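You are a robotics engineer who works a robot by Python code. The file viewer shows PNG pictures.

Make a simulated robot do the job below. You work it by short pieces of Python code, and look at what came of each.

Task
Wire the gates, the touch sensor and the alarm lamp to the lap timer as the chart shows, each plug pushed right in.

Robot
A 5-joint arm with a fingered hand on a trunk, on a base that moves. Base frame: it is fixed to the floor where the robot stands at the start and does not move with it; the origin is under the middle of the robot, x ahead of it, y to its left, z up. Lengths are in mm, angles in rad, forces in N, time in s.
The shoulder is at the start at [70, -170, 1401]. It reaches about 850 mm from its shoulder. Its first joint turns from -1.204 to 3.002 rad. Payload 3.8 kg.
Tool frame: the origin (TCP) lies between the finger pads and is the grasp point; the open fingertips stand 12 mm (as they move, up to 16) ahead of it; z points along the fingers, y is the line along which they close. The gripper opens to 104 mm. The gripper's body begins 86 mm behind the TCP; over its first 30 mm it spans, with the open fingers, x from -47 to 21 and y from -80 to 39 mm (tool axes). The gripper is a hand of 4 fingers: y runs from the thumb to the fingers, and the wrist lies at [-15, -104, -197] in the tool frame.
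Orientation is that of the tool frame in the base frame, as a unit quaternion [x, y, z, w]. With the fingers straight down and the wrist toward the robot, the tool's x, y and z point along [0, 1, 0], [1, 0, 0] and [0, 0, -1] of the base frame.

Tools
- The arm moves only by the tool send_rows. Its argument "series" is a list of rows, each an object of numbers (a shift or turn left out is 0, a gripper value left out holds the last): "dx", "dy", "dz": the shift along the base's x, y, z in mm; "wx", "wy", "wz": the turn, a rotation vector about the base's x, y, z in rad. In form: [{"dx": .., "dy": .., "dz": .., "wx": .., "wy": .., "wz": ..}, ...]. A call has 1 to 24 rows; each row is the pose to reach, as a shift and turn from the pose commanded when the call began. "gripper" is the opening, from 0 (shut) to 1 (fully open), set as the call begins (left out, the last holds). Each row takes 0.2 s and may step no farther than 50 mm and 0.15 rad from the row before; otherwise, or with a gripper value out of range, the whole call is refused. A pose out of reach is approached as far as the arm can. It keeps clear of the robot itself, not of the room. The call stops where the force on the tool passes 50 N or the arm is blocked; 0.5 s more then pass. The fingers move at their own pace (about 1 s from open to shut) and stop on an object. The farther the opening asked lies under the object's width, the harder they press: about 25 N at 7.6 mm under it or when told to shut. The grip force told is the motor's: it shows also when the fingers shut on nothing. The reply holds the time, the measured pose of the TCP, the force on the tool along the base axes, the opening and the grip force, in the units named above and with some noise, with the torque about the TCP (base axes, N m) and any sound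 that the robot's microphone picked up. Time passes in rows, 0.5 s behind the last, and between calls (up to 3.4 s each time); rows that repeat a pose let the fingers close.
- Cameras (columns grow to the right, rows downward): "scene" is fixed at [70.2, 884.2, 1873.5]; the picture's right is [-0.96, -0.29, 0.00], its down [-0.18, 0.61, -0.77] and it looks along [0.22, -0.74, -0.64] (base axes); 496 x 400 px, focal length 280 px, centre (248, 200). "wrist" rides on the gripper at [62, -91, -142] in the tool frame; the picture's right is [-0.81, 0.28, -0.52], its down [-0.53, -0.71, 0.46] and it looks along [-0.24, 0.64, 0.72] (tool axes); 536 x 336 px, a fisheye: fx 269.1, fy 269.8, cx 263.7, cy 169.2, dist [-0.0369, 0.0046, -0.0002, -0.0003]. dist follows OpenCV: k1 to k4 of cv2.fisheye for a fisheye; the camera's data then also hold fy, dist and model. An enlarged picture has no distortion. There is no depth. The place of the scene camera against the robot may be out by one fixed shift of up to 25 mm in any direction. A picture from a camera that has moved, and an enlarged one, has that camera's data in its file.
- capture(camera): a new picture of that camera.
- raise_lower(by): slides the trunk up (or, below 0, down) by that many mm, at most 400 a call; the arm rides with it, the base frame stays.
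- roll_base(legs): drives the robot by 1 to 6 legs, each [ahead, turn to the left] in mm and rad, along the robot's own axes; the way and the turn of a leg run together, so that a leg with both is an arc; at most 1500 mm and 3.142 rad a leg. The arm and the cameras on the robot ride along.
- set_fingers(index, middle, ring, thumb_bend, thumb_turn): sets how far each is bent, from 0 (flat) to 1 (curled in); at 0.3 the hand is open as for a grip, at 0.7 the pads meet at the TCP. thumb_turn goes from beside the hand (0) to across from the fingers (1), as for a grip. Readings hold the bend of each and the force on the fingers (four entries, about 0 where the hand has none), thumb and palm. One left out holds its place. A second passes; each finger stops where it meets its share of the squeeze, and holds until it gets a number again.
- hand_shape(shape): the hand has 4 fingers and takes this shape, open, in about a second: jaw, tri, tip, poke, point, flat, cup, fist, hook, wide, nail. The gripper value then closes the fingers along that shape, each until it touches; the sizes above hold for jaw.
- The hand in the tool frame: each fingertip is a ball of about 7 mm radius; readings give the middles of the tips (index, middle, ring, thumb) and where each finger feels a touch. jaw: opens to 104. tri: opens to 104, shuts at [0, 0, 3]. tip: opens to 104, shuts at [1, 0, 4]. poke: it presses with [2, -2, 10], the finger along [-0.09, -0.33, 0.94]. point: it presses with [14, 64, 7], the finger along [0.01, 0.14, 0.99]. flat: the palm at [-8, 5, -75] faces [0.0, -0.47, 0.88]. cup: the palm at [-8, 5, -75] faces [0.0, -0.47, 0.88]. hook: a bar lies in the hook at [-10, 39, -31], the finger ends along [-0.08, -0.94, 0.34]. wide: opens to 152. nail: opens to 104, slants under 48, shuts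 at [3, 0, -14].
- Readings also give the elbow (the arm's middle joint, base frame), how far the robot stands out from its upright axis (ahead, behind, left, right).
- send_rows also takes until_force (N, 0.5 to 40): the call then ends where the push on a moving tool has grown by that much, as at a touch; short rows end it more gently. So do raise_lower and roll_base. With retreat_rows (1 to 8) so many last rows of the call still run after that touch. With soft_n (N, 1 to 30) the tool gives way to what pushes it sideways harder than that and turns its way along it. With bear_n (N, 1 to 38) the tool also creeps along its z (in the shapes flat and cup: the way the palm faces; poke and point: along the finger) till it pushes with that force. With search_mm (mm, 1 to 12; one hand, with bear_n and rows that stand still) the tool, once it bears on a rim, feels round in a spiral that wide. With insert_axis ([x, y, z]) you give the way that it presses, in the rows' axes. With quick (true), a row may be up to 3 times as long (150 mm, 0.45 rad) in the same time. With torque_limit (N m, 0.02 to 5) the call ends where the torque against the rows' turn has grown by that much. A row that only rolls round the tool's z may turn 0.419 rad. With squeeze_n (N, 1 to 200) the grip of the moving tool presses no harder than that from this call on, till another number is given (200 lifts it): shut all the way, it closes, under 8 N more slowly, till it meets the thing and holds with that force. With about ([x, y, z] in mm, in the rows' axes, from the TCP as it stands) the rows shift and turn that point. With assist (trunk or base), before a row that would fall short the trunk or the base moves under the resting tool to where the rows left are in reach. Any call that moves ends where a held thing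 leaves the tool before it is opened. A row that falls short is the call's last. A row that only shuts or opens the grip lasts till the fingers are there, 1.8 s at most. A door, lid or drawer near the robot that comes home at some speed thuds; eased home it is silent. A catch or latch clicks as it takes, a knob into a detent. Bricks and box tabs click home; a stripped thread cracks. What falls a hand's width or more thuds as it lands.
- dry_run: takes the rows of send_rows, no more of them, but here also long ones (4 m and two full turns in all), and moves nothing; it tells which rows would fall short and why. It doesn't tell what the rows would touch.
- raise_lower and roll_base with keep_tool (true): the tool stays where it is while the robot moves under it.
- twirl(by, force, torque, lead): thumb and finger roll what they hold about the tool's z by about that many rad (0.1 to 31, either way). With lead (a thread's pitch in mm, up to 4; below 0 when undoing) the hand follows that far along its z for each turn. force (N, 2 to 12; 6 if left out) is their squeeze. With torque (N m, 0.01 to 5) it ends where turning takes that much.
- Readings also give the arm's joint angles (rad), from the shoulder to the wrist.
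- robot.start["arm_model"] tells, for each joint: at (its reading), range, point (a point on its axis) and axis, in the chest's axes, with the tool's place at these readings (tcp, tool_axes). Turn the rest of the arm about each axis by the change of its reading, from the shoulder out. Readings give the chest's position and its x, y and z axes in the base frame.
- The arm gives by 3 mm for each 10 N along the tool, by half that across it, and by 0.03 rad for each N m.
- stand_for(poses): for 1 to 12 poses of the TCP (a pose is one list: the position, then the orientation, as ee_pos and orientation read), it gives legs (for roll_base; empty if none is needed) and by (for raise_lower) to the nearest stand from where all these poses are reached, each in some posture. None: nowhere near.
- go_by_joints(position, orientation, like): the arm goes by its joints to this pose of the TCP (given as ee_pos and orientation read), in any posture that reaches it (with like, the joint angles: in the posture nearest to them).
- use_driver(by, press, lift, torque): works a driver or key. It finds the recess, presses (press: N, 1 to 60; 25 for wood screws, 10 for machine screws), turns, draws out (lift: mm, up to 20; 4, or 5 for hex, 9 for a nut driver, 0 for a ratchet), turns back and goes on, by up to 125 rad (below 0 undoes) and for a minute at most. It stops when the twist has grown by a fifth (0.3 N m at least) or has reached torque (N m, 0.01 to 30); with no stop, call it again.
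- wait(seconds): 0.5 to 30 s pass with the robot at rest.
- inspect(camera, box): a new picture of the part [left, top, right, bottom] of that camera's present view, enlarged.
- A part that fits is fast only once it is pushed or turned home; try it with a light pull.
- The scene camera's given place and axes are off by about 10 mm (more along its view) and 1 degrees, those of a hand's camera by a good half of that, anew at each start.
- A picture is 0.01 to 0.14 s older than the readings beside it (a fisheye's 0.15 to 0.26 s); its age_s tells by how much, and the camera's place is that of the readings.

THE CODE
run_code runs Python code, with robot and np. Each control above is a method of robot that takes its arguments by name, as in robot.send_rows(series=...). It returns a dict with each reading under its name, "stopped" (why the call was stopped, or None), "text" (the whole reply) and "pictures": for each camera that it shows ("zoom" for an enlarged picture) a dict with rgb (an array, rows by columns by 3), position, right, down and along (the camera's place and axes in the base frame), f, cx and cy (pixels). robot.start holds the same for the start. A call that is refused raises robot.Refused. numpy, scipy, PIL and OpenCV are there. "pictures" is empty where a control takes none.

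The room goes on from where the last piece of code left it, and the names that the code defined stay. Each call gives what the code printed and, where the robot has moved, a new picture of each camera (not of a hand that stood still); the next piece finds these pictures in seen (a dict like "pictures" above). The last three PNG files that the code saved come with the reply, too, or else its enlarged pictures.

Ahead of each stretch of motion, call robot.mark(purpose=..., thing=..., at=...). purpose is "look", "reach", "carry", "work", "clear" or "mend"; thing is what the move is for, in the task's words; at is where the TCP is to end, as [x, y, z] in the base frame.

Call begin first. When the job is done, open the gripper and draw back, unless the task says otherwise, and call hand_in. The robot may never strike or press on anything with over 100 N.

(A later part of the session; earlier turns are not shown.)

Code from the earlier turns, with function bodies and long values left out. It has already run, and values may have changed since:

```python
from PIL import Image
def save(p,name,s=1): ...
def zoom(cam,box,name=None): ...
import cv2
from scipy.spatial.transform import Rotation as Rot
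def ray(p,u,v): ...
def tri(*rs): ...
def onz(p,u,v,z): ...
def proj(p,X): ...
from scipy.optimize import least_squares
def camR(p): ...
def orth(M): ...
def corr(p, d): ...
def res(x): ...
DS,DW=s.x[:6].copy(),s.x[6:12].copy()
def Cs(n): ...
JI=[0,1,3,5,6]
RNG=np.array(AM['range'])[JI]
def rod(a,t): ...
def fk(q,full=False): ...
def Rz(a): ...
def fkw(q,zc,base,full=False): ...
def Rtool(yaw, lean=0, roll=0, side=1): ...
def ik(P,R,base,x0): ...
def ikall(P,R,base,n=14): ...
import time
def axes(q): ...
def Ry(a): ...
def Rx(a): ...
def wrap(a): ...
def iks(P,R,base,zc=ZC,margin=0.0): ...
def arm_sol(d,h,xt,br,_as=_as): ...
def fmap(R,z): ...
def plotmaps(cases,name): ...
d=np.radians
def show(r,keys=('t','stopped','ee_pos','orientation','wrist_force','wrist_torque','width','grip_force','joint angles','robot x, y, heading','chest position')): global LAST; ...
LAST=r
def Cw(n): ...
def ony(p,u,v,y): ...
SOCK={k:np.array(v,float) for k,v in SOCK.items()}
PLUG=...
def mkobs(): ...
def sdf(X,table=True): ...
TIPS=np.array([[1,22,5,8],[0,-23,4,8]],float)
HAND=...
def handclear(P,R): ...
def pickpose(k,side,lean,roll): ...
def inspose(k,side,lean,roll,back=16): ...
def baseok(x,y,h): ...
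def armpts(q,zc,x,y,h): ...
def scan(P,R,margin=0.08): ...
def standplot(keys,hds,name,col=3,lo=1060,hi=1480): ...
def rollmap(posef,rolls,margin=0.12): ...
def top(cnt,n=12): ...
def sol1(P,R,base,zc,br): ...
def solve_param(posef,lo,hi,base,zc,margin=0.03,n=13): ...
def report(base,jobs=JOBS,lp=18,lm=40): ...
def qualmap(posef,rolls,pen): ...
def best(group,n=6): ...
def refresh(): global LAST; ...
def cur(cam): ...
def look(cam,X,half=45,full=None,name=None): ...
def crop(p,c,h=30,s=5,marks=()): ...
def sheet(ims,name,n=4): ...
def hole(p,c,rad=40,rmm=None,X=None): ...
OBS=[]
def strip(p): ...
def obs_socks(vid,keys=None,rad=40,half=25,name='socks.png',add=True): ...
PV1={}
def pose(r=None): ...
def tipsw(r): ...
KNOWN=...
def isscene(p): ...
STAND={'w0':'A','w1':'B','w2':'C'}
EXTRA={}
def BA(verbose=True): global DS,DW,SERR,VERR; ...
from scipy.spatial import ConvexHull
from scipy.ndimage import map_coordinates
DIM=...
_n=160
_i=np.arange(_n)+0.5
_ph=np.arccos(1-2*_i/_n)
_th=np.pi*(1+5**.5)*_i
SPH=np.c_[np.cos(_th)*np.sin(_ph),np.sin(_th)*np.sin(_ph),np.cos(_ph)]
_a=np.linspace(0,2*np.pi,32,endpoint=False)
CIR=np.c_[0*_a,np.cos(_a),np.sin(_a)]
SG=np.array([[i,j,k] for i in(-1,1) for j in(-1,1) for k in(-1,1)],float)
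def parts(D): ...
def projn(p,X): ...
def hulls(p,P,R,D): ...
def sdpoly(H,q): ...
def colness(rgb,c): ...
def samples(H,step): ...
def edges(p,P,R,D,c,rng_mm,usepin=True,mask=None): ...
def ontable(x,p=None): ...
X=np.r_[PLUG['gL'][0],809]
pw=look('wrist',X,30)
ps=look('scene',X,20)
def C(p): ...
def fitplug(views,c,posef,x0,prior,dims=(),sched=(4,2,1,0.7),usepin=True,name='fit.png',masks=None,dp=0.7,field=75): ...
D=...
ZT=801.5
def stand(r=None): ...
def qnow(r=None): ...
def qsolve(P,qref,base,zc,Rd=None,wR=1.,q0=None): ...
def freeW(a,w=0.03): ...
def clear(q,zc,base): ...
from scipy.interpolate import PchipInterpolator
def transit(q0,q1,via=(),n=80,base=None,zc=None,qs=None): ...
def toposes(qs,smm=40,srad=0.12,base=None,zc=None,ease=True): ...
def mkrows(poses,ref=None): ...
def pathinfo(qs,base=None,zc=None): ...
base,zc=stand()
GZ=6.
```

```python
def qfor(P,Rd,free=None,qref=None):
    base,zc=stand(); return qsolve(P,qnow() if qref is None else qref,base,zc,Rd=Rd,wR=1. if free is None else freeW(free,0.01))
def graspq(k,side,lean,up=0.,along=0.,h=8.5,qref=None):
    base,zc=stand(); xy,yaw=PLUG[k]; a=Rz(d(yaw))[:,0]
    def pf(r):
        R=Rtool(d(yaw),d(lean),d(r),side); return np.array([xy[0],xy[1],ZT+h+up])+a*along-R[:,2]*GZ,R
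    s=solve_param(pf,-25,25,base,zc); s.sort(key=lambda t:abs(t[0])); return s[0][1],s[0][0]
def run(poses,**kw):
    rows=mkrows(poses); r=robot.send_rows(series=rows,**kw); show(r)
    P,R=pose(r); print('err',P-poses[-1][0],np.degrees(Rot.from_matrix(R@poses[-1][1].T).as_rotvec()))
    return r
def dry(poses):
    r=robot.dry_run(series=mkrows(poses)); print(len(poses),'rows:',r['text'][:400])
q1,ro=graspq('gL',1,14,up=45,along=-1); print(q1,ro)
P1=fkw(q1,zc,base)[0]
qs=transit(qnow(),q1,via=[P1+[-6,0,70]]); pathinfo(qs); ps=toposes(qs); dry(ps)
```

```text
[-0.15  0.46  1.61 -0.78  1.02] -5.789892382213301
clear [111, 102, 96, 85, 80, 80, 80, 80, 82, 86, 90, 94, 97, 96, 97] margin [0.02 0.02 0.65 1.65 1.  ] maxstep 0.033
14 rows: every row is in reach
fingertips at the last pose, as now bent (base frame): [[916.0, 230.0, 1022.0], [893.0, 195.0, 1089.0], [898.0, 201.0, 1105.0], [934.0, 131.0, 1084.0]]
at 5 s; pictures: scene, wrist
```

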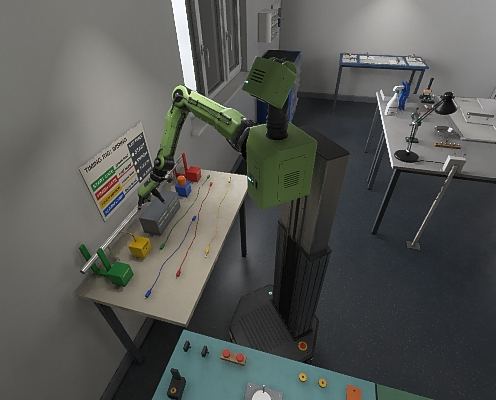

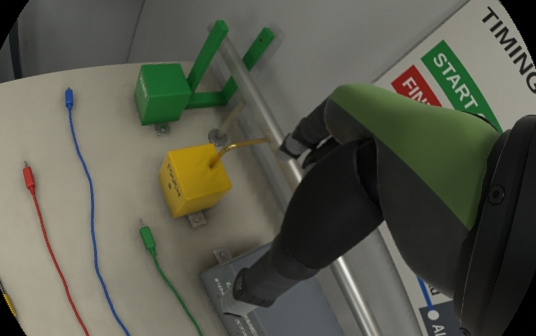

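```python
from scipy.optimize import minimize
def bez(Qc,ts):
    from math import comb
    n=len(Qc)-1; B=np.array([[comb(n,i)*t**i*(1-t)**(n-i) for i in range(n+1)] for t in ts]); return B@Qc
def hclear_all(P,R):
    return np.r_[sdf(P+HAND[:,:3]@R.T)-HAND[:,3],sdf(P+TIPS[:,:3]@R.T)-TIPS[:,3]]
def plan(q0,q1,cl=40,nk=4,wq=60,d0=None,d1=None,base=None,zc=None,zmax=None):
    if base is None: base,zc=stand()
    ts=np.linspace(0,1,25); Pa,Ra=fkw(q0,zc,base);Pb,Rb=fkw(q1,zc,base); ca=hclear_all(Pa,Ra);cb=hclear_all(Pb,Rb)
    def res(x):
        Q=bez(np.vstack([q0,x.reshape(-1,5),q1]),ts); F=[fkw(q,zc,base,True) for q in Q]; P=np.array([f[0] for f in F]); r=[np.diff(P,axis=0).ravel()*0.25,np.diff(P,2,axis=0).ravel()*0.7,(np.diff(Q,axis=0)*wq).ravel()]
        for f in F[1:-1]:
            need=np.minimum(cl,np.minimum(ca+0.6*np.linalg.norm(f[0]-Pa),cb+0.6*np.linalg.norm(f[0]-Pb)))
            r.append(np.maximum(need-hclear_all(f[0],f[1]),0)*1.5); r.append([max(0,90-sdf(f[2][2]*0.5+f[2][3]*0.5))])
        r.append(np.maximum(0,0.12-np.minimum(Q-RNG[:,0],RNG[:,1]-Q))[1:-1].ravel()*300)
        if zmax is not None: r.append(np.maximum(P[:,2]-zmax,0))
        for dd,v in ((d0,P[2]-P[0]),(d1,P[-1]-P[-3])):
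            if dd is not None: r.append((v-np.array(dd)*np.linalg.norm(v))*2)
        return np.concatenate(r)
    x0=np.array([q0+(q1-q0)*t for t in np.linspace(0,1,nk+2)[1:-1]]).ravel()
    s=least_squares(res,x0,max_nfev=25,x_scale=0.1)
    Q=list(bez(np.vstack([q0,s.x.reshape(-1,5),q1]),np.linspace(0,1,90)))
    print('path',[fkw(q,zc,base)[0].round().astype(int).tolist() for q in Q[::11]])
    return Q
t=time.time()
qs=plan(qnow(),q1,d1=[0,0,-1]); pathinfo(qs); ps=toposes(qs); print(time.time()-t); dry(ps)
```

```text
path [[834, 107, 1028], [828, 98, 1030], [826, 92, 1025], [830, 96, 1021], [834, 107, 1015], [834, 122, 1002], [824, 136, 974], [807, 147, 927], [804, 152, 867]]
clear [111, 114, 112, 110, 106, 101, 96, 92, 86, 80, 69, 53, 29, 17] margin [0.22 0.56 0.58 1.23 1.  ] maxstep 0.027
12.923657894134521
11 rows: every row is in reach
fingertips at the last pose, as now bent (base frame): [[864.0, 156.0, 865.0], [800.0, 132.0, 904.0], [797.0, 114.0, 907.0], [747.0, 150.0, 853.0]]
at 5 s; pictures: scene, wrist
```

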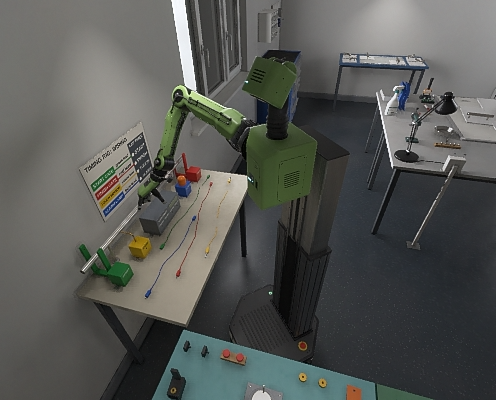

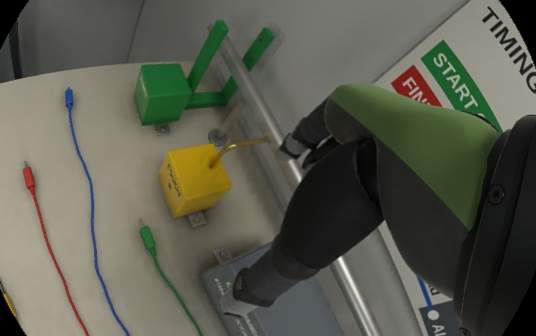

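```python
robot.mark(purpose='reach',thing='green lead, left plug',at=[806,152,805])
r=run(ps,gripper=0.29); print(r['fingertips'],r['bend'])
STAND['w3']='C'
g=obs_socks('w3')
X=np.r_[PLUG['gL'][0],808.6]; p3=look('wrist',X,50); p3['vid']='w3'
x,D=fitplug([p3],'g',ontable,[806.3,153.8,808.6,92.8],[8,8,0.1,10])
```

```text
{'t': 7.6, 'stopped': None, 'ee_pos': [806.0, 153.2, 864.4], 'orientation': [0.68, 0.721, 0.122, -0.055], 'wrist_force': [0.5, 0.3, 0.8], 'wrist_torque': [-0.02, 0.0, -0.01], 'width': 28.9, 'grip_force': 0.1, 'joint angles': [-0.157, 0.463, 0.0, 1.628, 0.0, -0.792, 1.028], 'robot x, y, heading': [221.1, 89.5, 0.767], 'chest position': [220.9, 89.7, 1400.5]}
err [0.13 1.85 3.51] [ 0.26  0.02 -0.17]
[[-0.6, 22.3, 4.2], [-8.2, -3.7, -47.4], [-24.5, -6.8, -55.7], [1.1, -22.9, 3.1]] [0.58, 0.93, 0.95, 0.59, 1.0]
START res px [7.9  5.16] mm [1.31 0.85] size [2.37 5.73]
TOUCHs res px [-7.95  1.85] mm [-0.85  0.2 ] size [5.13 7.78]
tS res px [-55.46 -51.55] mm [-7.61 -7.07] size [0.53 0.94]
tA res px [43.67 38.42] mm [8.05 7.09] size [0.6  1.41]
fit [806.48 154.89 808.59  92.93] sd [0.12 0.16 0.1  0.42] med 0.13 94
at 8 s; pictures: scene, wrist, socks.png, fit.png
```

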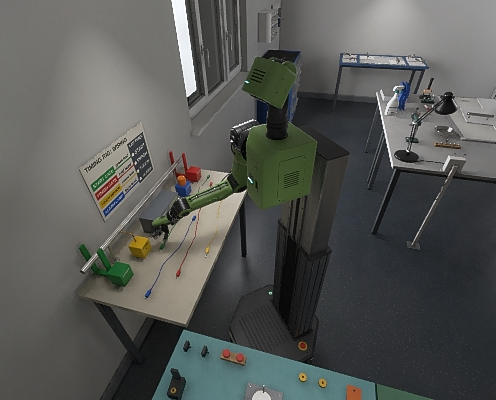

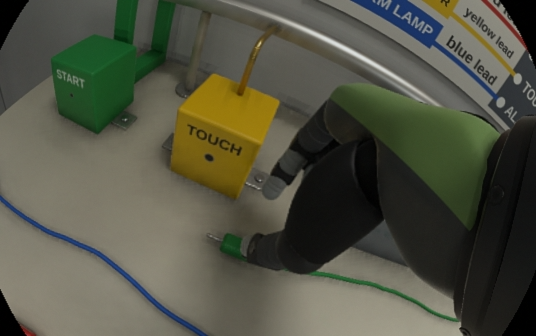

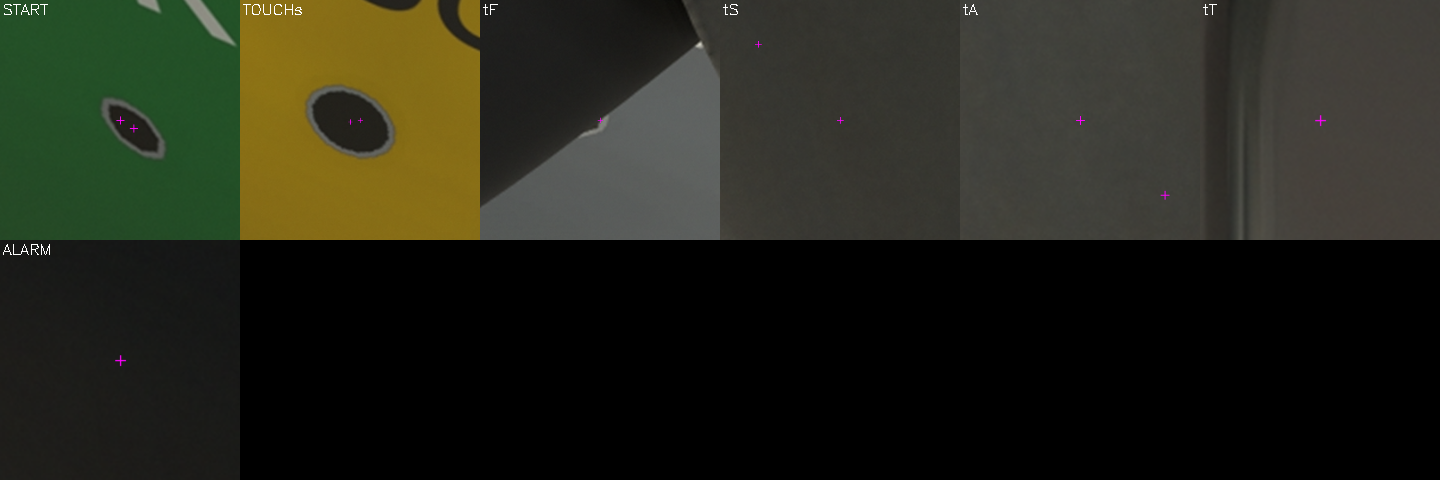

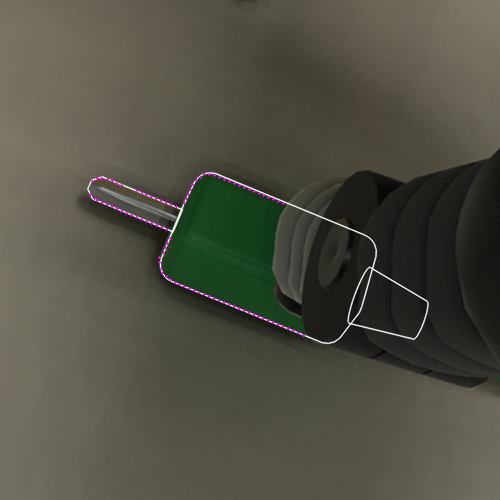

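```python
OBS=[o for o in OBS if not(o[3]=='w3' and o[0] in('tS','tA'))]
_hole=hole
r=robot.capture(camera='wrist'); print(r.keys(), r['text'])
def toolfromcam(p):
    Rc=orth(camR(p)); R=Rc@MR.T; return np.array(p['position'])-R@MP,R
p0=robot.start['pictures']['wrist']; Ps,Rs=pose(robot.start); MR=Rs.T@orth(camR(p0)); MP=Rs.T@(p0['position']-Ps); print(MP,MR)
pw_=seen['wrist']; Pn,Rn=pose(); print(Rn.T@(pw_['position']-Pn),np.degrees(Rot.from_matrix(Rn.T@orth(camR(pw_))@MR.T).as_rotvec()))
for i in range(4):
    P,R=toolfromcam(cur('wrist')); print(P-ps[-1][0],np.degrees(Rot.from_matrix(R@ps[-1][1].T).as_rotvec()))
s=BA()
```

```text
dict_keys(['stopped', 'text', 'taken', 'pictures']) taken
[  63.5  -90.6 -140.1] [[-0.81 -0.53 -0.24]
 [ 0.28 -0.71  0.64]
 [-0.52  0.45  0.73]]
[  61.58  -90.42 -139.33] [-0.05 -0.03 -0.12]
[0.73 0.28 2.47] [ 0.22 -0.06 -0.07]
[0.73 0.28 2.47] [ 0.22 -0.06 -0.07]
[0.73 0.28 2.47] [ 0.22 -0.06 -0.07]
[0.73 0.28 2.47] [ 0.22 -0.06 -0.07]
cost 21.6 n 129 max 2.3 DS [-0.24 -1.79  0.29] [-17.38   4.24  -9.48] DW [-0.56 -0.34  0.36] [3.76 2.07 9.37] sd [0.15 0.15 0.12] [0.72 0.73 1.41]
START [844.98 368.7  839.56] [1.29 0.98 1.49]
TOUCHs [852.65 208.15 839.35] [1.19 0.66 1.44]
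tF [860.06  51.2  839.38] [1.26 0.66 1.45]
tS [862.7   -5.07 839.36] [1.31 0.7  1.44]
tA [865.33 -61.33 839.35] [1.39 0.77 1.44]
tT [ 867.96 -117.58  839.34] [1.49 0.86 1.44]
ALARM [ 875.1  -273.87  839.41] [1.87 1.16 1.46]
FINISH [ 882.46 -434.47  839.54] [2.24 1.62 1.48]
{'A': [1.2, 1.9, 0.1], 'B': [-3.2, -1.3, -0.8], 'C': [0.0, 0.0, -0.0]}
timer yaw 2.6805334626585697 56.32068000602899
at 8 s; pictures: none, as the robot has not moved
```

```python
x,D=fitplug([PV1['gL'],pw,p3],'g',ontable,[807.3,155,806.5,92.8],[8,8,5,10],dims=('la','lb','lc','rr','lp','rp'))
def settled(): return toolfromcam(cur('wrist'))
def mkrows(poses,ref=None):
    P0_,R0_=ref or settled(); rows=[]
    for P,R in poses:
        w=Rot.from_matrix(R@R0_.T).as_rotvec(); v=P-P0_
        rows.append(dict(dx=round(float(v[0]),2),dy=round(float(v[1]),2),dz=round(float(v[2]),2),wx=round(float(w[0]),4),wy=round(float(w[1]),4),wz=round(float(w[2]),4)))
    return rows
def run(poses,**kw):
    global GOAL
    rows=mkrows(poses); r=robot.send_rows(series=rows,**kw); show(r); GOAL=poses[-1]
    P,R=settled(); print('settled',P,'err',P-poses[-1][0],np.degrees(Rot.from_matrix(R@poses[-1][1].T).as_rotvec()))
    return r
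# fingertips as the wrist camera sees them
fw=cur('wrist'); P,R=settled(); ims=[]
for i in (0,3):
    X=P+R@np.array(LAST['fingertips'][i]); p=look('wrist',X,45,fw); Cp=C(p); im=np.array(p['rgb']); uv=projn(Cp,X+SPH*7); cv2.polylines(im,[np.round(uv[ConvexHull(uv).vertices]).astype(np.int32)],True,(255,0,255),1); ims.append(im)
sheet(ims,'tips.png')
```

```text
fit [807.92 154.14 806.33  92.67  14.92   6.88   6.9    3.04  14.06   1.71] sd [0.07 0.11 0.15 0.14 0.13 0.1  0.2  0.33 0.25 0.07] med 0.1 393
at 8 s; pictures: fit.png, tips.png
```

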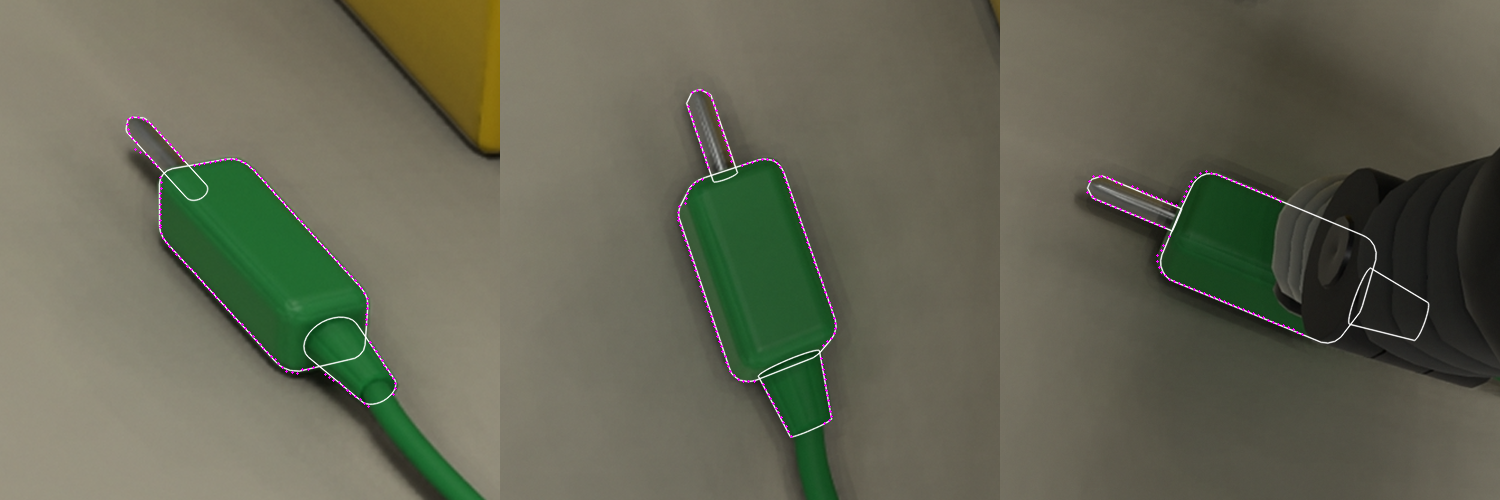

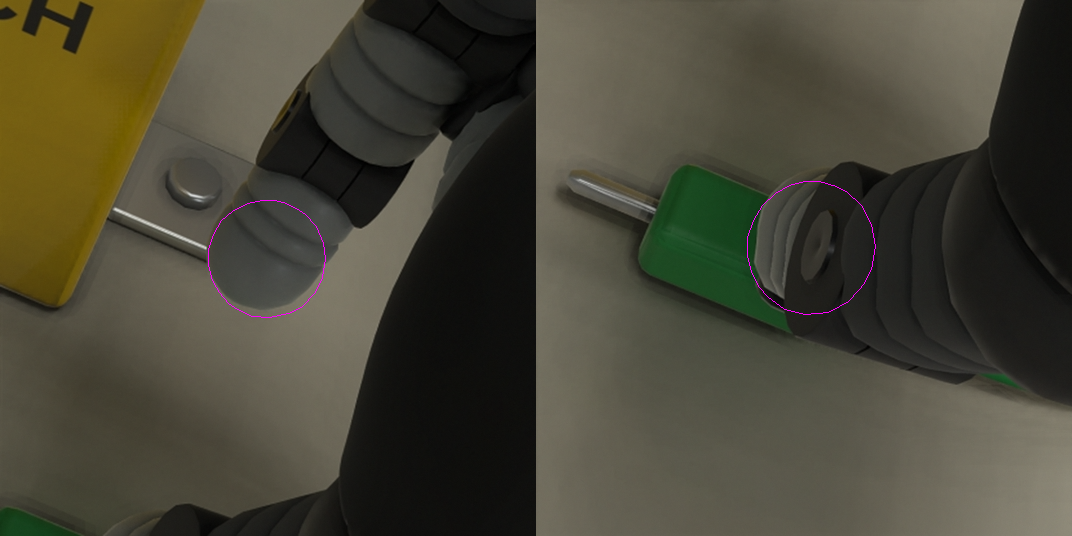

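```python
for c in DIM: DIM[c].update(la=14.95,lb=6.9,lc=6.9,rr=3.0)
GZ=3.7; ZT=799.5; PSI=d(2.7); OB=mkobs(); PLUG['gL']=([807.9,154.1],92.7)
def descent(k,side,lean,ups,along=-1,h=8.5):
    base,zc=stand(); return [fkw(graspq(k,side,lean,up=u,along=along,h=h)[0],zc,base) for u in ups]
ps=descent('gL',1,14,[45,32,20,10,4,1,-1.5]); print(graspq('gL',1,14,up=0)[1],[int(handclear(*p)) for p in ps]); dry(ps)
r=run(ps,until_force=2.0)
print(np.array(tipsw(r)),r['finger forces'])
```

```text
-3.873677045255187 [16, 16, 16, 16, 16, 15, 12]
7 rows: every row is in reach
fingertips at the last pose, as now bent (base frame): [[830.0, 155.0, 805.0], [802.0, 133.0, 851.0], [800.0, 115.0, 855.0], [785.0, 153.0, 804.0]]
{'t': 10.4, 'stopped': "stopped in row 7: the force on the tool changed by as much as was asked; the commanded pose now lies on the row's line, as far along as the tool got", 'ee_pos': [808.0, 154.2, 815.1], 'orientation': [0.68, 0.723, 0.109, -0.065], 'wrist_force': [-0.5, 0.5, 1.1], 'wrist_torque': [-0.03, 0.02, -0.03], 'width': 30.4, 'grip_force': 0.1, 'joint angles': [-0.094, 0.401, 0.0, 1.419, 0.0, -0.66, 0.967], 'robot x, y, heading': [221.1, 89.5, 0.767], 'chest position': [220.9, 89.7, 1400.4]}
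settled [807.62 153.96 814.12] err [-0.18  1.76  3.93] [-0.   -0.17  0.26]
[[830.48 155.82 812.43]
 [802.3  134.42 858.74]
 [799.87 116.44 862.61]
 [785.28 154.82 810.78]] [0.1, 0.0, 0.0, 0.0, 0.8, 0.0]
at 10 s; pictures: scene, wrist
```

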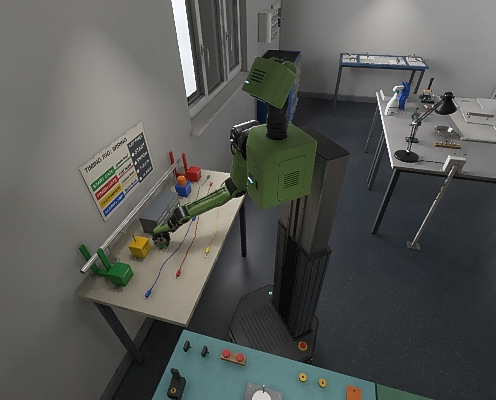

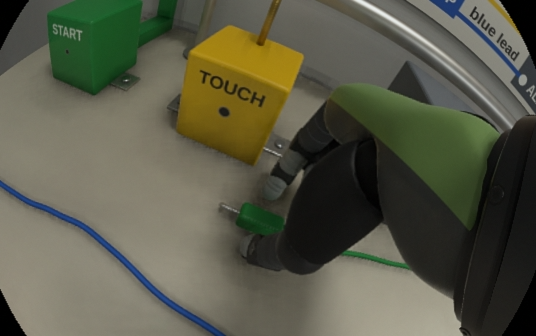

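```python
def hole(p,c,rad=40,minpx=0):
    h=_hole(p,c,rad)
    return None if h is None or h[1][1]<rad*0.3 else h
STAND['w4']='C'
g=obs_socks('w4',['START','TOUCHs'])
X=np.r_[PLUG['gL'][0],806.3]; p4=look('wrist',X,55); p4['vid']='w4'
s=BA()
x,D=fitplug([p3,p4],'g',ontable,[807.9,154.1,806.3,92.7],[8,8,5,10],field=90)
x4,D=fitplug([p4],'g',ontable,x,[8,8,5,10],name='fit2.png',field=90)
P,R=settled(); print('plug in tool',R.T@(x[:3]-P),R.T@(x4[:3]-P),LAST['fingertips'])
rr=robot.dry_run(series=[dict(dx=0)]); print(rr['text'],[P+R@np.array(t) for t in LAST['fingertips']])
```

```text
START res px [-1.42  8.2 ] mm [-0.24  1.41] size [2.55 6.38]
TOUCHs res px [-9.05 10.94] mm [-0.81  0.97] size [5.91 7.94]
cost 23.7 n 139 max 2.4 DS [-0.27 -1.8   0.24] [-16.55   3.34 -11.47] DW [-0.59 -0.41  0.36] [4.06 1.95 9.72] sd [0.15 0.14 0.12] [0.7  0.72 1.39]
START [845.16 369.27 838.6 ] [1.22 0.89 1.41]
TOUCHs [852.92 208.42 838.4 ] [1.11 0.6  1.35]
tF [860.39  51.18 838.45] [1.19 0.61 1.36]
tS [863.05  -5.18 838.43] [1.25 0.65 1.35]
tA [865.71 -61.51 838.41] [1.33 0.72 1.35]
tT [ 868.36 -117.85  838.4 ] [1.44 0.81 1.35]
ALARM [ 875.55 -274.33  838.47] [1.85 1.1  1.38]
FINISH [ 882.99 -435.12  838.59] [2.24 1.54 1.39]
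{'A': [1.3, 2.4, -0.1], 'B': [-3.2, -0.9, -0.9], 'C': [0.0, 0.0, -0.0]}
timer yaw 2.70192944991341 56.40466376258507
fit [808.42 154.56 805.    92.82] sd [0.34 0.11 0.56 0.28] med 0.06 202
fit [808.92 154.56 804.3   93.05] sd [0.71 0.15 1.04 0.41] med 0.06 110
plug in tool [-1.67  0.18  9.02] [-1.88  0.64  9.72] [[-0.6, 22.3, 4.2], [-8.2, -3.7, -47.4], [-24.5, -6.8, -55.7], [1.1, -22.9, 3.1]]
every row is in reach
fingertips at the last pose, as now bent (base frame): [[830.0, 155.0, 811.0], [802.0, 133.0, 856.0], [800.0, 115.0, 860.0], [785.0, 153.0, 809.0]] [array([830.11, 155.57, 811.49]), array([801.82, 134.22, 857.75]), array([799.37, 116.24, 861.63]), array([784.91, 154.6 , 809.75])]
at 10 s; pictures: scene, wrist, socks.png, fit.png, fit2.png
```

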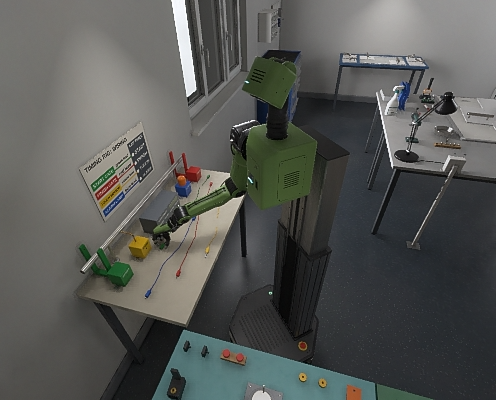

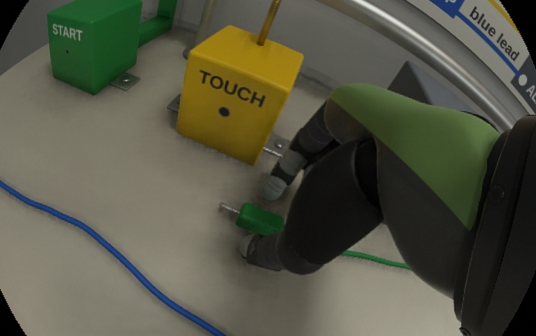

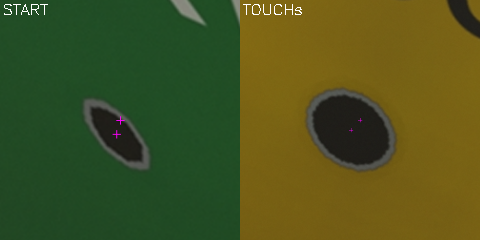

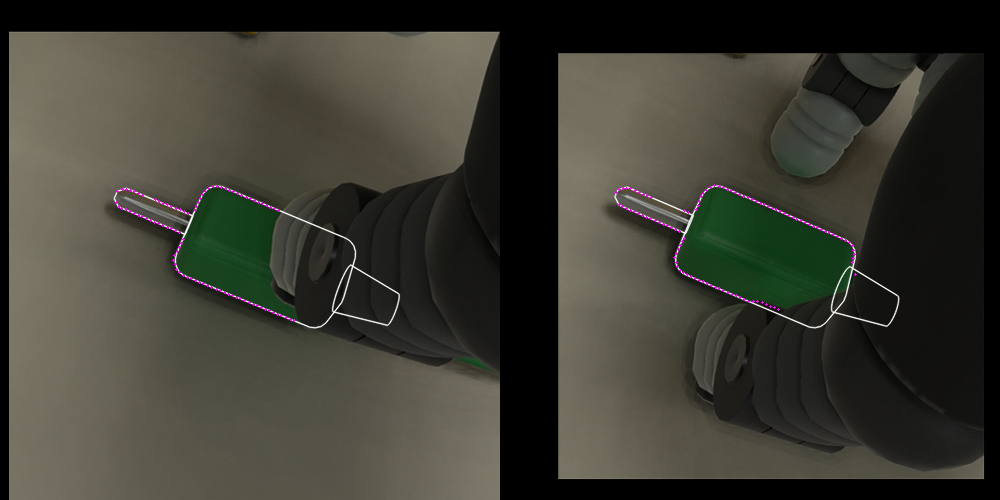

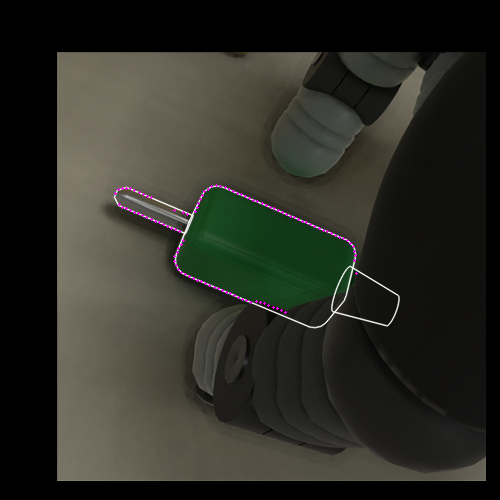

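```python
ZPRI=[842.2,0.6]
import inspect as _insp
def BA(verbose=True):
    global DS,DW,VERR,SERR
    keys=list(SOCK)+list(EXTRA); vids=sorted({o[3] for o in OBS if o[3]!='scene'}); sts=sorted({STAND[v] for v in vids})
    nk=len(keys); nv=len(vids); cs=STAND[max(vids,key=lambda v:int(v[1:]))]
    ALL={**SOCK,**EXTRA}
    def unpack(x):
        return x[:6],x[6:12],dict(zip(keys,x[12:12+3*nk].reshape(-1,3))),dict(zip(vids,x[12+3*nk:12+3*nk+6*nv].reshape(-1,6))),dict(zip(sts,x[12+3*nk+6*nv:].reshape(-1,3)))
    pre=[(k,orth(camR(p)),np.array(p['position'],float),p['f'],(uv-[p['cx'],p['cy']])/p['f'],vid) for k,p,uv,vid in OBS]
    c0=np.array([800,0,0.])
    def res(x):
        ds,dw,X,ve,se=unpack(x); r=[]
        dd={v:dw+ve[v] for v in vids}; dd['scene']=ds; RR={v:Rot.from_rotvec(e[:3]).as_matrix() for v,e in dd.items()}; RS={k:Rz(e[2]) for k,e in se.items()}
        for k,Rc,pos,f,n,vid in pre:
            Y=X[k]
            if vid!='scene': e=se[STAND[vid]]; Y=RS[STAND[vid]]@(Y-c0)+c0+np.array([e[0],e[1],0])
            c=RR[vid].T@(Rc.T@(Y-pos)-dd[vid][3:]); r+=list((c[:2]/c[2]-n)/(0.0003 if vid=='scene' else 0.0006*(1+n@n)))
        for P,p,uv,sg in KNOWN: r+=list((proj(corr(p,ds if isscene(p) else dw),P)-uv)/sg)
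        r+=list(ds[:3]/0.018)+list(ds[3:]/18)+list(dw[:3]/0.008)+list(dw[3:]/4)
        for v in vids: r+=list(ve[v][:3]/0.002)+list(ve[v][3:]/0.6)
        for s_ in sts: r+=list(se[s_]/(np.array([2.5,2.5,0.003]) if s_!=cs else np.array([.01,.01,1e-5])))
        zs=np.array([X[k][2] for k in SOCK]); r+=list((zs-zs.mean())/0.3)+[(zs.mean()-ZPRI[0])/ZPRI[1]]
        r+=list((X['tF']-2*X['tS']+X['tA'])/0.1)+list((X['tS']-2*X['tA']+X['tT'])/0.1)
        return np.array(r)
    x0=np.r_[DS,DW,np.array([ALL[k] for k in keys]).ravel(),np.zeros(6*nv+3*len(sts))]
    s=least_squares(res,x0,x_scale='jac',loss='soft_l1',f_scale=2,max_nfev=25)
    DS,DW,X,VERR,SERR=unpack(s.x); cov=np.linalg.inv(s.jac.T@s.jac); sd=np.sqrt(np.diag(cov))
    for k in SOCK: SOCK[k]=X[k].copy()
    for k in EXTRA: EXTRA[k]=X[k].copy()
    if verbose:
        print('cost',round(s.cost,1),'n',len(s.fun),'max',abs(s.fun).max().round(1),'DS',np.degrees(DS[:3]),DS[3:],'DW',np.degrees(DW[:3]),DW[3:],'sd',np.degrees(sd[6:9]),sd[9:12])
        print('; '.join(f'{k} {X[k].round(1)}' for k in keys))
        print({k:(v*[1,1,1000]).round(1).tolist() for k,v in SERR.items()})
        v=X['tF']-X['tT']; print('timer yaw',np.degrees(np.arctan2(-v[0],v[1])).round(2),(np.linalg.norm(v)/3).round(2))
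    return s
s=BA(); print({k:np.r_[np.degrees(v[:3]),v[3:]] for k,v in VERR.items()})
x,D=fitplug([PV1['gL'],pw,p3,p4],'g',ontable,[807,154.5,808,92.7],[8,8,5,10],dims=('la','lb','lc','rr','lp'))
P,R=settled(); print('plug in tool',R.T@(x[:3]-P))
```

```text
cost 18.6 n 140 max 1.7 DS [-0.07 -1.74  0.3 ] [-19.01   8.15  -6.14] DW [-0.55 -0.4   0.33] [3.91 1.67 6.76] sd [0.19 0.18 0.15] [0.82 0.81 1.1 ]
START [842.5 368.4 841.9]; TOUCHs [850.3 208.3 841.7]; tF [857.9  51.7 841.8]; tS [860.6  -4.4 841.7]; tA [863.4 -60.6 841.7]; tT [ 866.1 -116.8  841.7]; ALARM [ 873.4 -273.   841.8]; FINISH [ 880.9 -433.4  841.9]
{'A': [1.1, 2.3, -0.1], 'B': [-3.4, -1.7, -0.7], 'C': [0.0, -0.0, -0.0]}
timer yaw 2.77 56.24
{'w0': array([ 0.07,  0.07,  0.03,  0.27, -0.05, -0.27]), 'w1': array([-0.1 , -0.02, -0.08, -0.31,  0.15,  0.66]), 'w2': array([-0.03, -0.02,  0.05, -0.57, -0.24,  0.62]), 'w3': array([ 0.01, -0.06, -0.04,  0.13,  0.17, -0.53]), 'w4': array([ 0.07,  0.01,  0.03,  0.66, -0.33, -0.47])}
fit [805.75 154.45 808.87  92.71  14.97   6.9    6.93   3.2   13.91] sd [0.07 0.1  0.14 0.13 0.12 0.09 0.2  0.3  0.22] med 0.15 493
plug in tool [-0.67 -2.21  5.09]
at 10 s; pictures: fit.png
```

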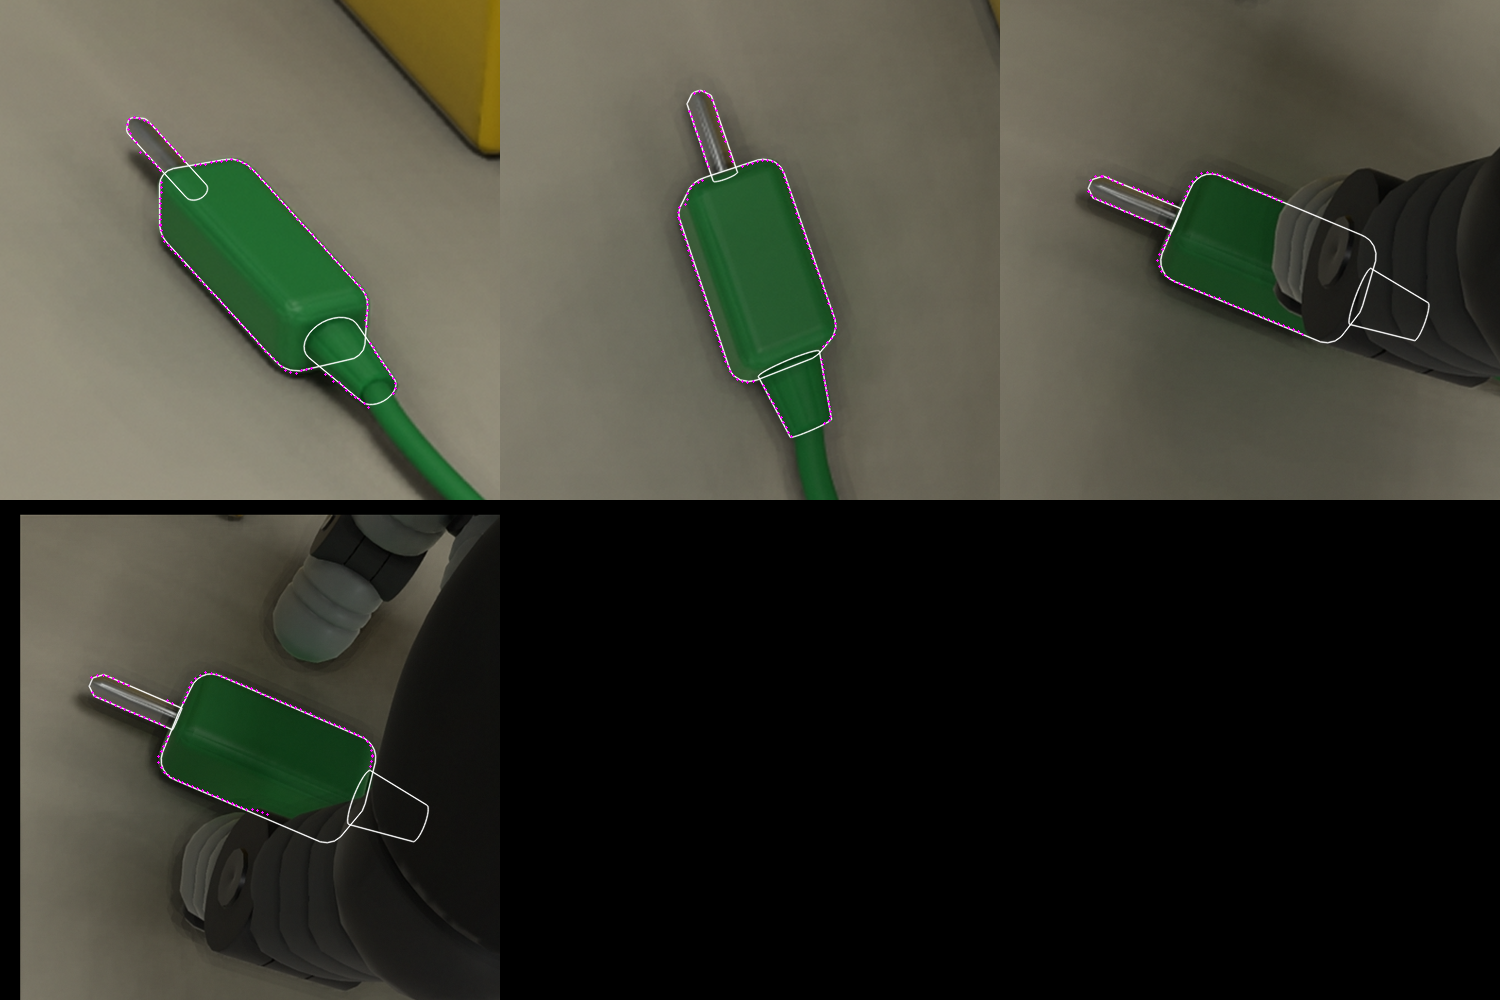

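```python
ZT=801.9; OB=mkobs()
r=robot.send_rows(series=[dict(dx=-0.8)],gripper=0.0); show(r); print(r['text'])
Pt,Rt=settled()
def inhand(Pt,Rt,R0_):
    def f(x,p=None): return Pt+Rt@np.array(x[:3]),Rt@R0_@Rot.from_rotvec(np.radians(x[3:6])).as_matrix()
    return f
Rp0=Rt.T@Rz(d(92.7))
p5=look('wrist',Pt+Rt@[5,0,6],55)
x,D=fitplug([p5],'g',inhand(Pt,Rt,Rp0),[-0.7,0,5,0,0,0],[3,2,2,8,8,8],field=90)
```

```text
{'t': 11.7, 'stopped': None, 'ee_pos': [807.4, 154.6, 813.9], 'orientation': [0.68, 0.723, 0.109, -0.065], 'wrist_force': [-0.1, 0.4, 0.0], 'wrist_torque': [0.01, 0.02, -0.02], 'width': 8.6, 'grip_force': 25.4, 'joint angles': [-0.096, 0.401, 0.0, 1.417, 0.0, -0.658, 0.967], 'robot x, y, heading': [221.1, 89.5, 0.767], 'chest position': [221.2, 89.8, 1400.4]}
t: 11.7
ee_pos: [807.4, 154.6, 813.9]
orientation: [0.68, 0.723, 0.109, -0.065]
wrist_force: [-0.1, 0.4, 0.0]
wrist_torque: [0.01, 0.02, -0.02]
width: 8.6
grip_force: 25.4
shape: tip
bend: [0.68, 0.94, 0.96, 0.65, 1.0]
finger forces: [17.3, 0.1, 0.0, 0.0, 17.3, 0.0]
fingertips: [[2.1, 8.1, 3.7], [-9.3, -3.8, -48.9], [-24.2, -6.7, -58.6], [-0.7, -14.7, 2.8]]
touch: [[2.3, 5.1, 3.4], -, -, [0.7, -8.6, 2.9]]
joint angles: [-0.096, 0.401, 0.0, 1.417, 0.0, -0.658, 0.967]
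elbow: [481.6, -79.1, 1087.5]
joints allow a turn about the tool's z of: [0.0, 0.0]
trunk travel left (down, up): [-853.0, 87.0]
robot x, y, heading: [221.1, 89.5, 0.767]
stands out: [495.0, 272.0, 309.0, 428.0]
chest position: [221.2, 89.8, 1400.4]
chest axes: [[0.7201, 0.6939, -0.0001], [-0.6939, 0.7201, 0.0002], [0.0002, -0.0001, 1.0]]
fit [ 0.36 -1.42  6.86 -0.36  1.42  4.37] sd [0.36 0.64 1.04 4.95 4.59 3.09] med 0.1 97
at 12 s; pictures: scene, wrist, fit.png
```

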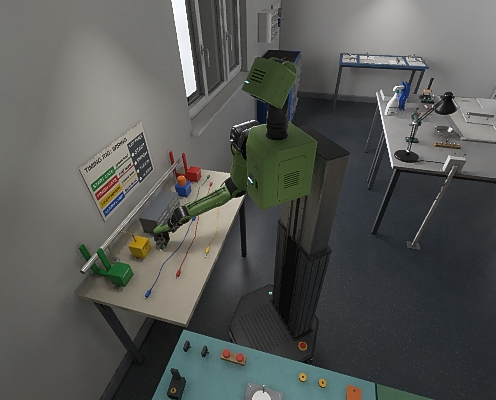

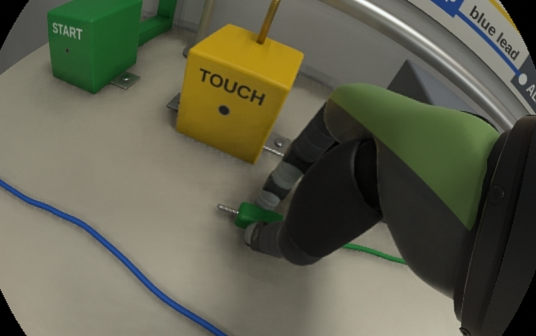

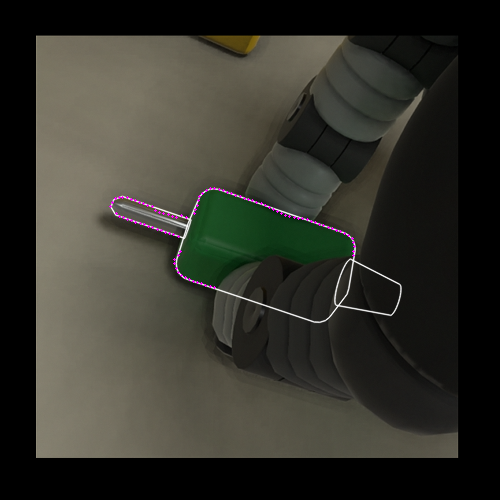

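```python
HELD=dict(c='g',P=np.array(x[:3]),R=Rp0@Rot.from_rotvec(np.radians(x[3:6])).as_matrix(),side=1)
NORM={k:PSI for k in SOCK}
def tip_tool(): D=DIM[HELD['c']]; return HELD['P']+HELD['R'][:,0]*(D['la']+D['lp'])
def inspose2(k,gap,roll,off=(0,0),pitch=0,yaw=0):
    U=Rz(NORM[k]); a=HELD['R'][:,0]; side=HELD['side']
    yt=np.array([0,-side*1.,0]); yt=yt-a*(a@yt); yt/=np.linalg.norm(yt); A=np.c_[a,yt,np.cross(a,yt)]
    R=U@Rz(d(yaw))@Ry(d(-pitch))@Rx(d(roll))@A.T
    return SOCK[k]+U@np.array([-gap,off[0],off[1]])-R@tip_tool(),R
def insq(k,gap,off=(0,0),near=None,**kw):
    base,zc=stand(); side=HELD['side']; near=22*side if near is None else near
    s=solve_param(lambda r:inspose2(k,gap,r,off,**kw),*sorted((-30*side,80*side)),base,zc,n=23); s.sort(key=lambda t:abs(t[0]-near)); return s[0][1],s[0][0]
base,zc=stand()
q1,ro=insq('START',25); print(q1,ro,insq('START',-14))
qs=plan(qnow(),q1,cl=35,d0=[0,0,1],d1=[0.8,0.5,-0.3]); pathinfo(qs); ps=toposes(qs,smm=25,srad=0.1); dry(ps)
print([ (p[0]+p[1]@tip_tool()).round().tolist() for p in ps]); print([int(sdf(p[0]+p[1]@tip_tool())) for p in ps])
```

```text
[ 0.43  0.05  1.07 -1.33  2.5 ] 43.19464997805225 (array([ 0.58,  0.08,  0.83, -1.25,  2.47]), 41.1861062904632)
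path [[807, 154, 814], [800, 156, 822], [782, 166, 840], [773, 194, 856], [776, 237, 863], [782, 290, 864], [785, 335, 860], [784, 356, 852], [786, 360, 846]]
clear [13, 16, 25, 33, 37, 38, 38, 36, 35, 40, 34, 27, 22, 21] margin [1.02 0.45 0.86 0.68 0.5 ] maxstep 0.021
20 rows: every row is in reach
fingertips at the last pose, as now bent (base frame): [[789.0, 355.0, 836.0], [768.0, 330.0, 883.0], [750.0, 330.0, 888.0], [788.0, 371.0, 853.0]]
[[804.0, 186.0, 807.0], [801.0, 187.0, 814.0], [796.0, 189.0, 823.0], [790.0, 193.0, 832.0], [786.0, 200.0, 841.0], [784.0, 209.0, 849.0], [784.0, 221.0, 856.0], [786.0, 234.0, 862.0], [789.0, 250.0, 866.0], [793.0, 267.0, 868.0], [798.0, 287.0, 870.0], [803.0, 307.0, 870.0], [806.0, 327.0, 868.0], [809.0, 345.0, 866.0], [811.0, 359.0, 862.0], [812.0, 367.0, 857.0], [813.0, 370.0, 852.0], [814.0, 369.0, 846.0], [816.0, 367.0, 843.0], [818.0, 367.0, 842.0]]
[5, 11, 20, 30, 39, 47, 54, 59, 60, 60, 65, 49, 38, 34, 31, 30, 29, 28, 26, 24]
at 12 s; pictures: scene, wrist
```

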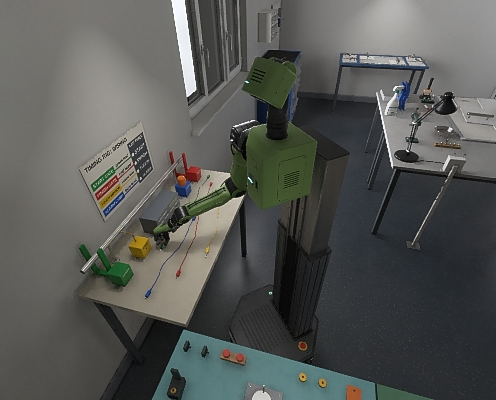

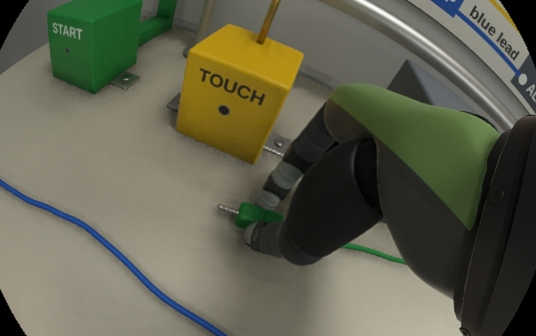

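```python
robot.mark(purpose='carry',thing='green lead plug to START gate',at=ps[-1][0].round().tolist())
r=run(ps); print(r['fingertips'],r.get('touch'),r['finger forces'])
NV=5
def newview(st):
    global NV
    NV+=1; v=f'w{NV}'; STAND[v]=st; return v
vid=newview('C'); g=obs_socks(vid,['START','TOUCHs'])
def measure_held(prior=(1.5,1,0.7,5,6,6),scene=True,name='fit.png',sched=(3,1.5,1,0.7)):
    Pt,Rt=settled(); Xc=Pt+Rt@(HELD['P']+HELD['R'][:,0]*6)
    views=[look('wrist',Xc,58)]
    if scene: views.append(look('scene',Xc,20))
    x,D=fitplug(views[:1],HELD['c'],inhand(Pt,Rt,HELD['R']),np.r_[HELD['P'],0,0,0],prior,field=90,name=name,sched=sched)
    return x,views,(Pt,Rt)
x,views,TT=measure_held()
Image.fromarray(views[1]['rgb']).save('sc.png')
```

```text
{'t': 16.6, 'stopped': None, 'ee_pos': [786.5, 358.7, 843.4], 'orientation': [0.925, -0.06, 0.101, -0.361], 'wrist_force': [0.5, -0.4, 0.1], 'wrist_torque': [-0.02, 0.0, -0.01], 'width': 7.8, 'grip_force': 10.8, 'joint angles': [0.435, 0.052, 0.0, 1.059, 0.0, -1.319, 2.499], 'robot x, y, heading': [221.0, 89.5, 0.767], 'chest position': [221.0, 89.8, 1400.4]}
settled [786.61 358.28 844.99] err [-0.08 -2.04 -0.85] [-0.12  0.08 -0.09]
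[[3.1, 8.9, 3.8], [-8.9, -2.9, -59.1], [-25.1, -4.0, -66.0], [3.3, -14.3, 3.2]] [[3.3, 5.3, 4.3], None, None, [3.3, -9.1, 2.7]] [10.5, 0.0, 0.1, 0.1, 10.4, 0.0]
START res px [28.55 -6.51] mm [ 2.39 -0.55] size [0.5  4.18]
fit [ 2.52 -1.02  6.93 -0.12 -2.72 -6.87] sd [0.23 0.39 0.61 4.01 3.62 2.48] med 0.13 96
at 17 s; pictures: scene, wrist, socks.png, fit.png, sc.png
```

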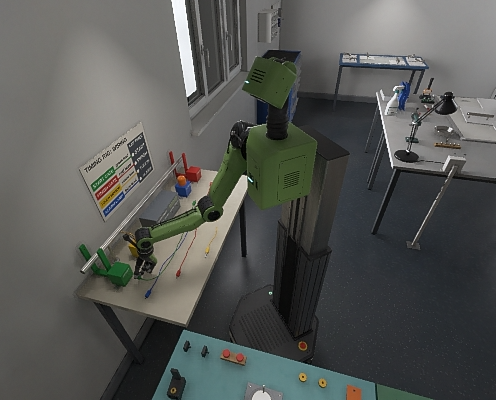

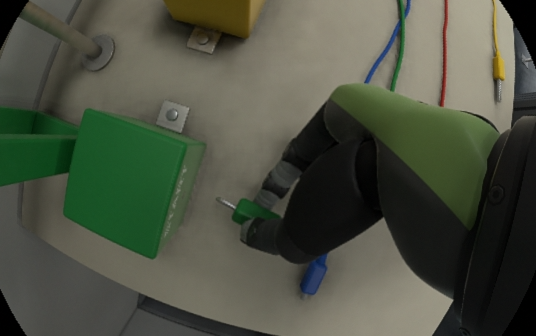

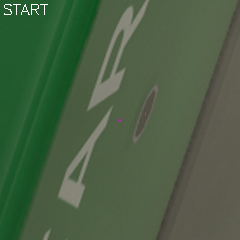

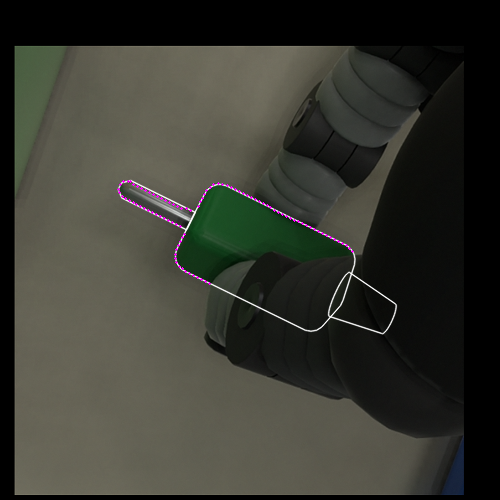

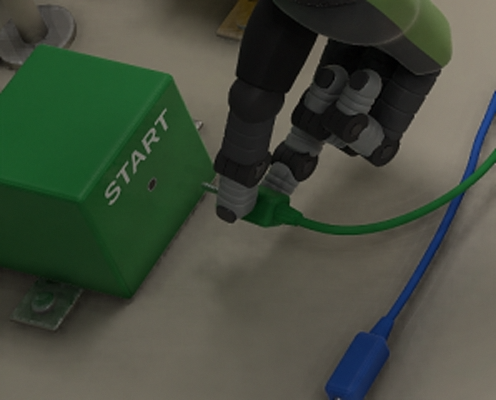

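```python
s=BA(); print({k:np.r_[np.degrees(v[:3]),v[3:]] for k,v in VERR.items()})
views[0]['vid']=vid
Pt,Rt=TT
x,D=fitplug(views,'g',inhand(Pt,Rt,HELD['R']),[2.5,-1,6.9,0,-2.7,-6.9],(2,2,2,8,8,8),field=90,sched=(3,1.5,1,0.7))
Pp,Rp=inhand(Pt,Rt,HELD['R'])(x); U=Rz(PSI); tip=Pp+Rp[:,0]*29; print('tip rel',U.T@(tip-SOCK['START']),'axis',U.T@Rp[:,0])
c=proj(C(views[1]),tip); Image.fromarray(crop(views[1],c+[20,0],80,6,[c-0.5,proj(C(views[1]),SOCK['START'])-0.5])).save('sc.png')
```

```text
cost 19.8 n 148 max 1.7 DS [-0.   -1.74  0.24] [-19.03   9.52  -4.31] DW [-0.51 -0.42  0.26] [3.74 2.13 5.99] sd [0.18 0.18 0.14] [0.8  0.76 0.91]
START [841.1 368.  842.1]; TOUCHs [849.2 208.2 841.9]; tF [857.1  51.6 841.9]; tS [859.9  -4.6 841.9]; tA [862.7 -60.7 841.9]; tT [ 865.5 -116.9  841.9]; ALARM [ 873.1 -273.1  841.9]; FINISH [ 880.9 -433.6  842. ]
{'A': [0.7, 3.0, -0.0], 'B': [-3.7, -1.6, -0.7], 'C': [0.0, -0.0, -0.0]}
timer yaw 2.86 56.23
{'w0': array([ 0.07,  0.08,  0.04,  0.31, -0.06, -0.26]), 'w1': array([-0.11, -0.01, -0.08, -0.31,  0.15,  0.69]), 'w2': array([-0.02, -0.04,  0.06, -0.8 , -0.32,  0.72]), 'w3': array([-0.01, -0.04, -0.05,  0.23,  0.32, -0.53]), 'w4': array([ 0.05,  0.01,  0.03,  0.81, -0.16, -0.47]), 'w6': array([-0.02, -0.04, -0.  , -0.34,  0.13, -0.12])}
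fit [ 3.32 -2.88  5.85  2.51 -2.26 -7.58] sd [0.18 0.29 0.41 4.2  1.67 1.21] med 0.16 158
tip rel [-21.23  -5.45  -0.95] axis [ 0.99 -0.12 -0.07]
at 17 s; pictures: fit.png, sc.png
```

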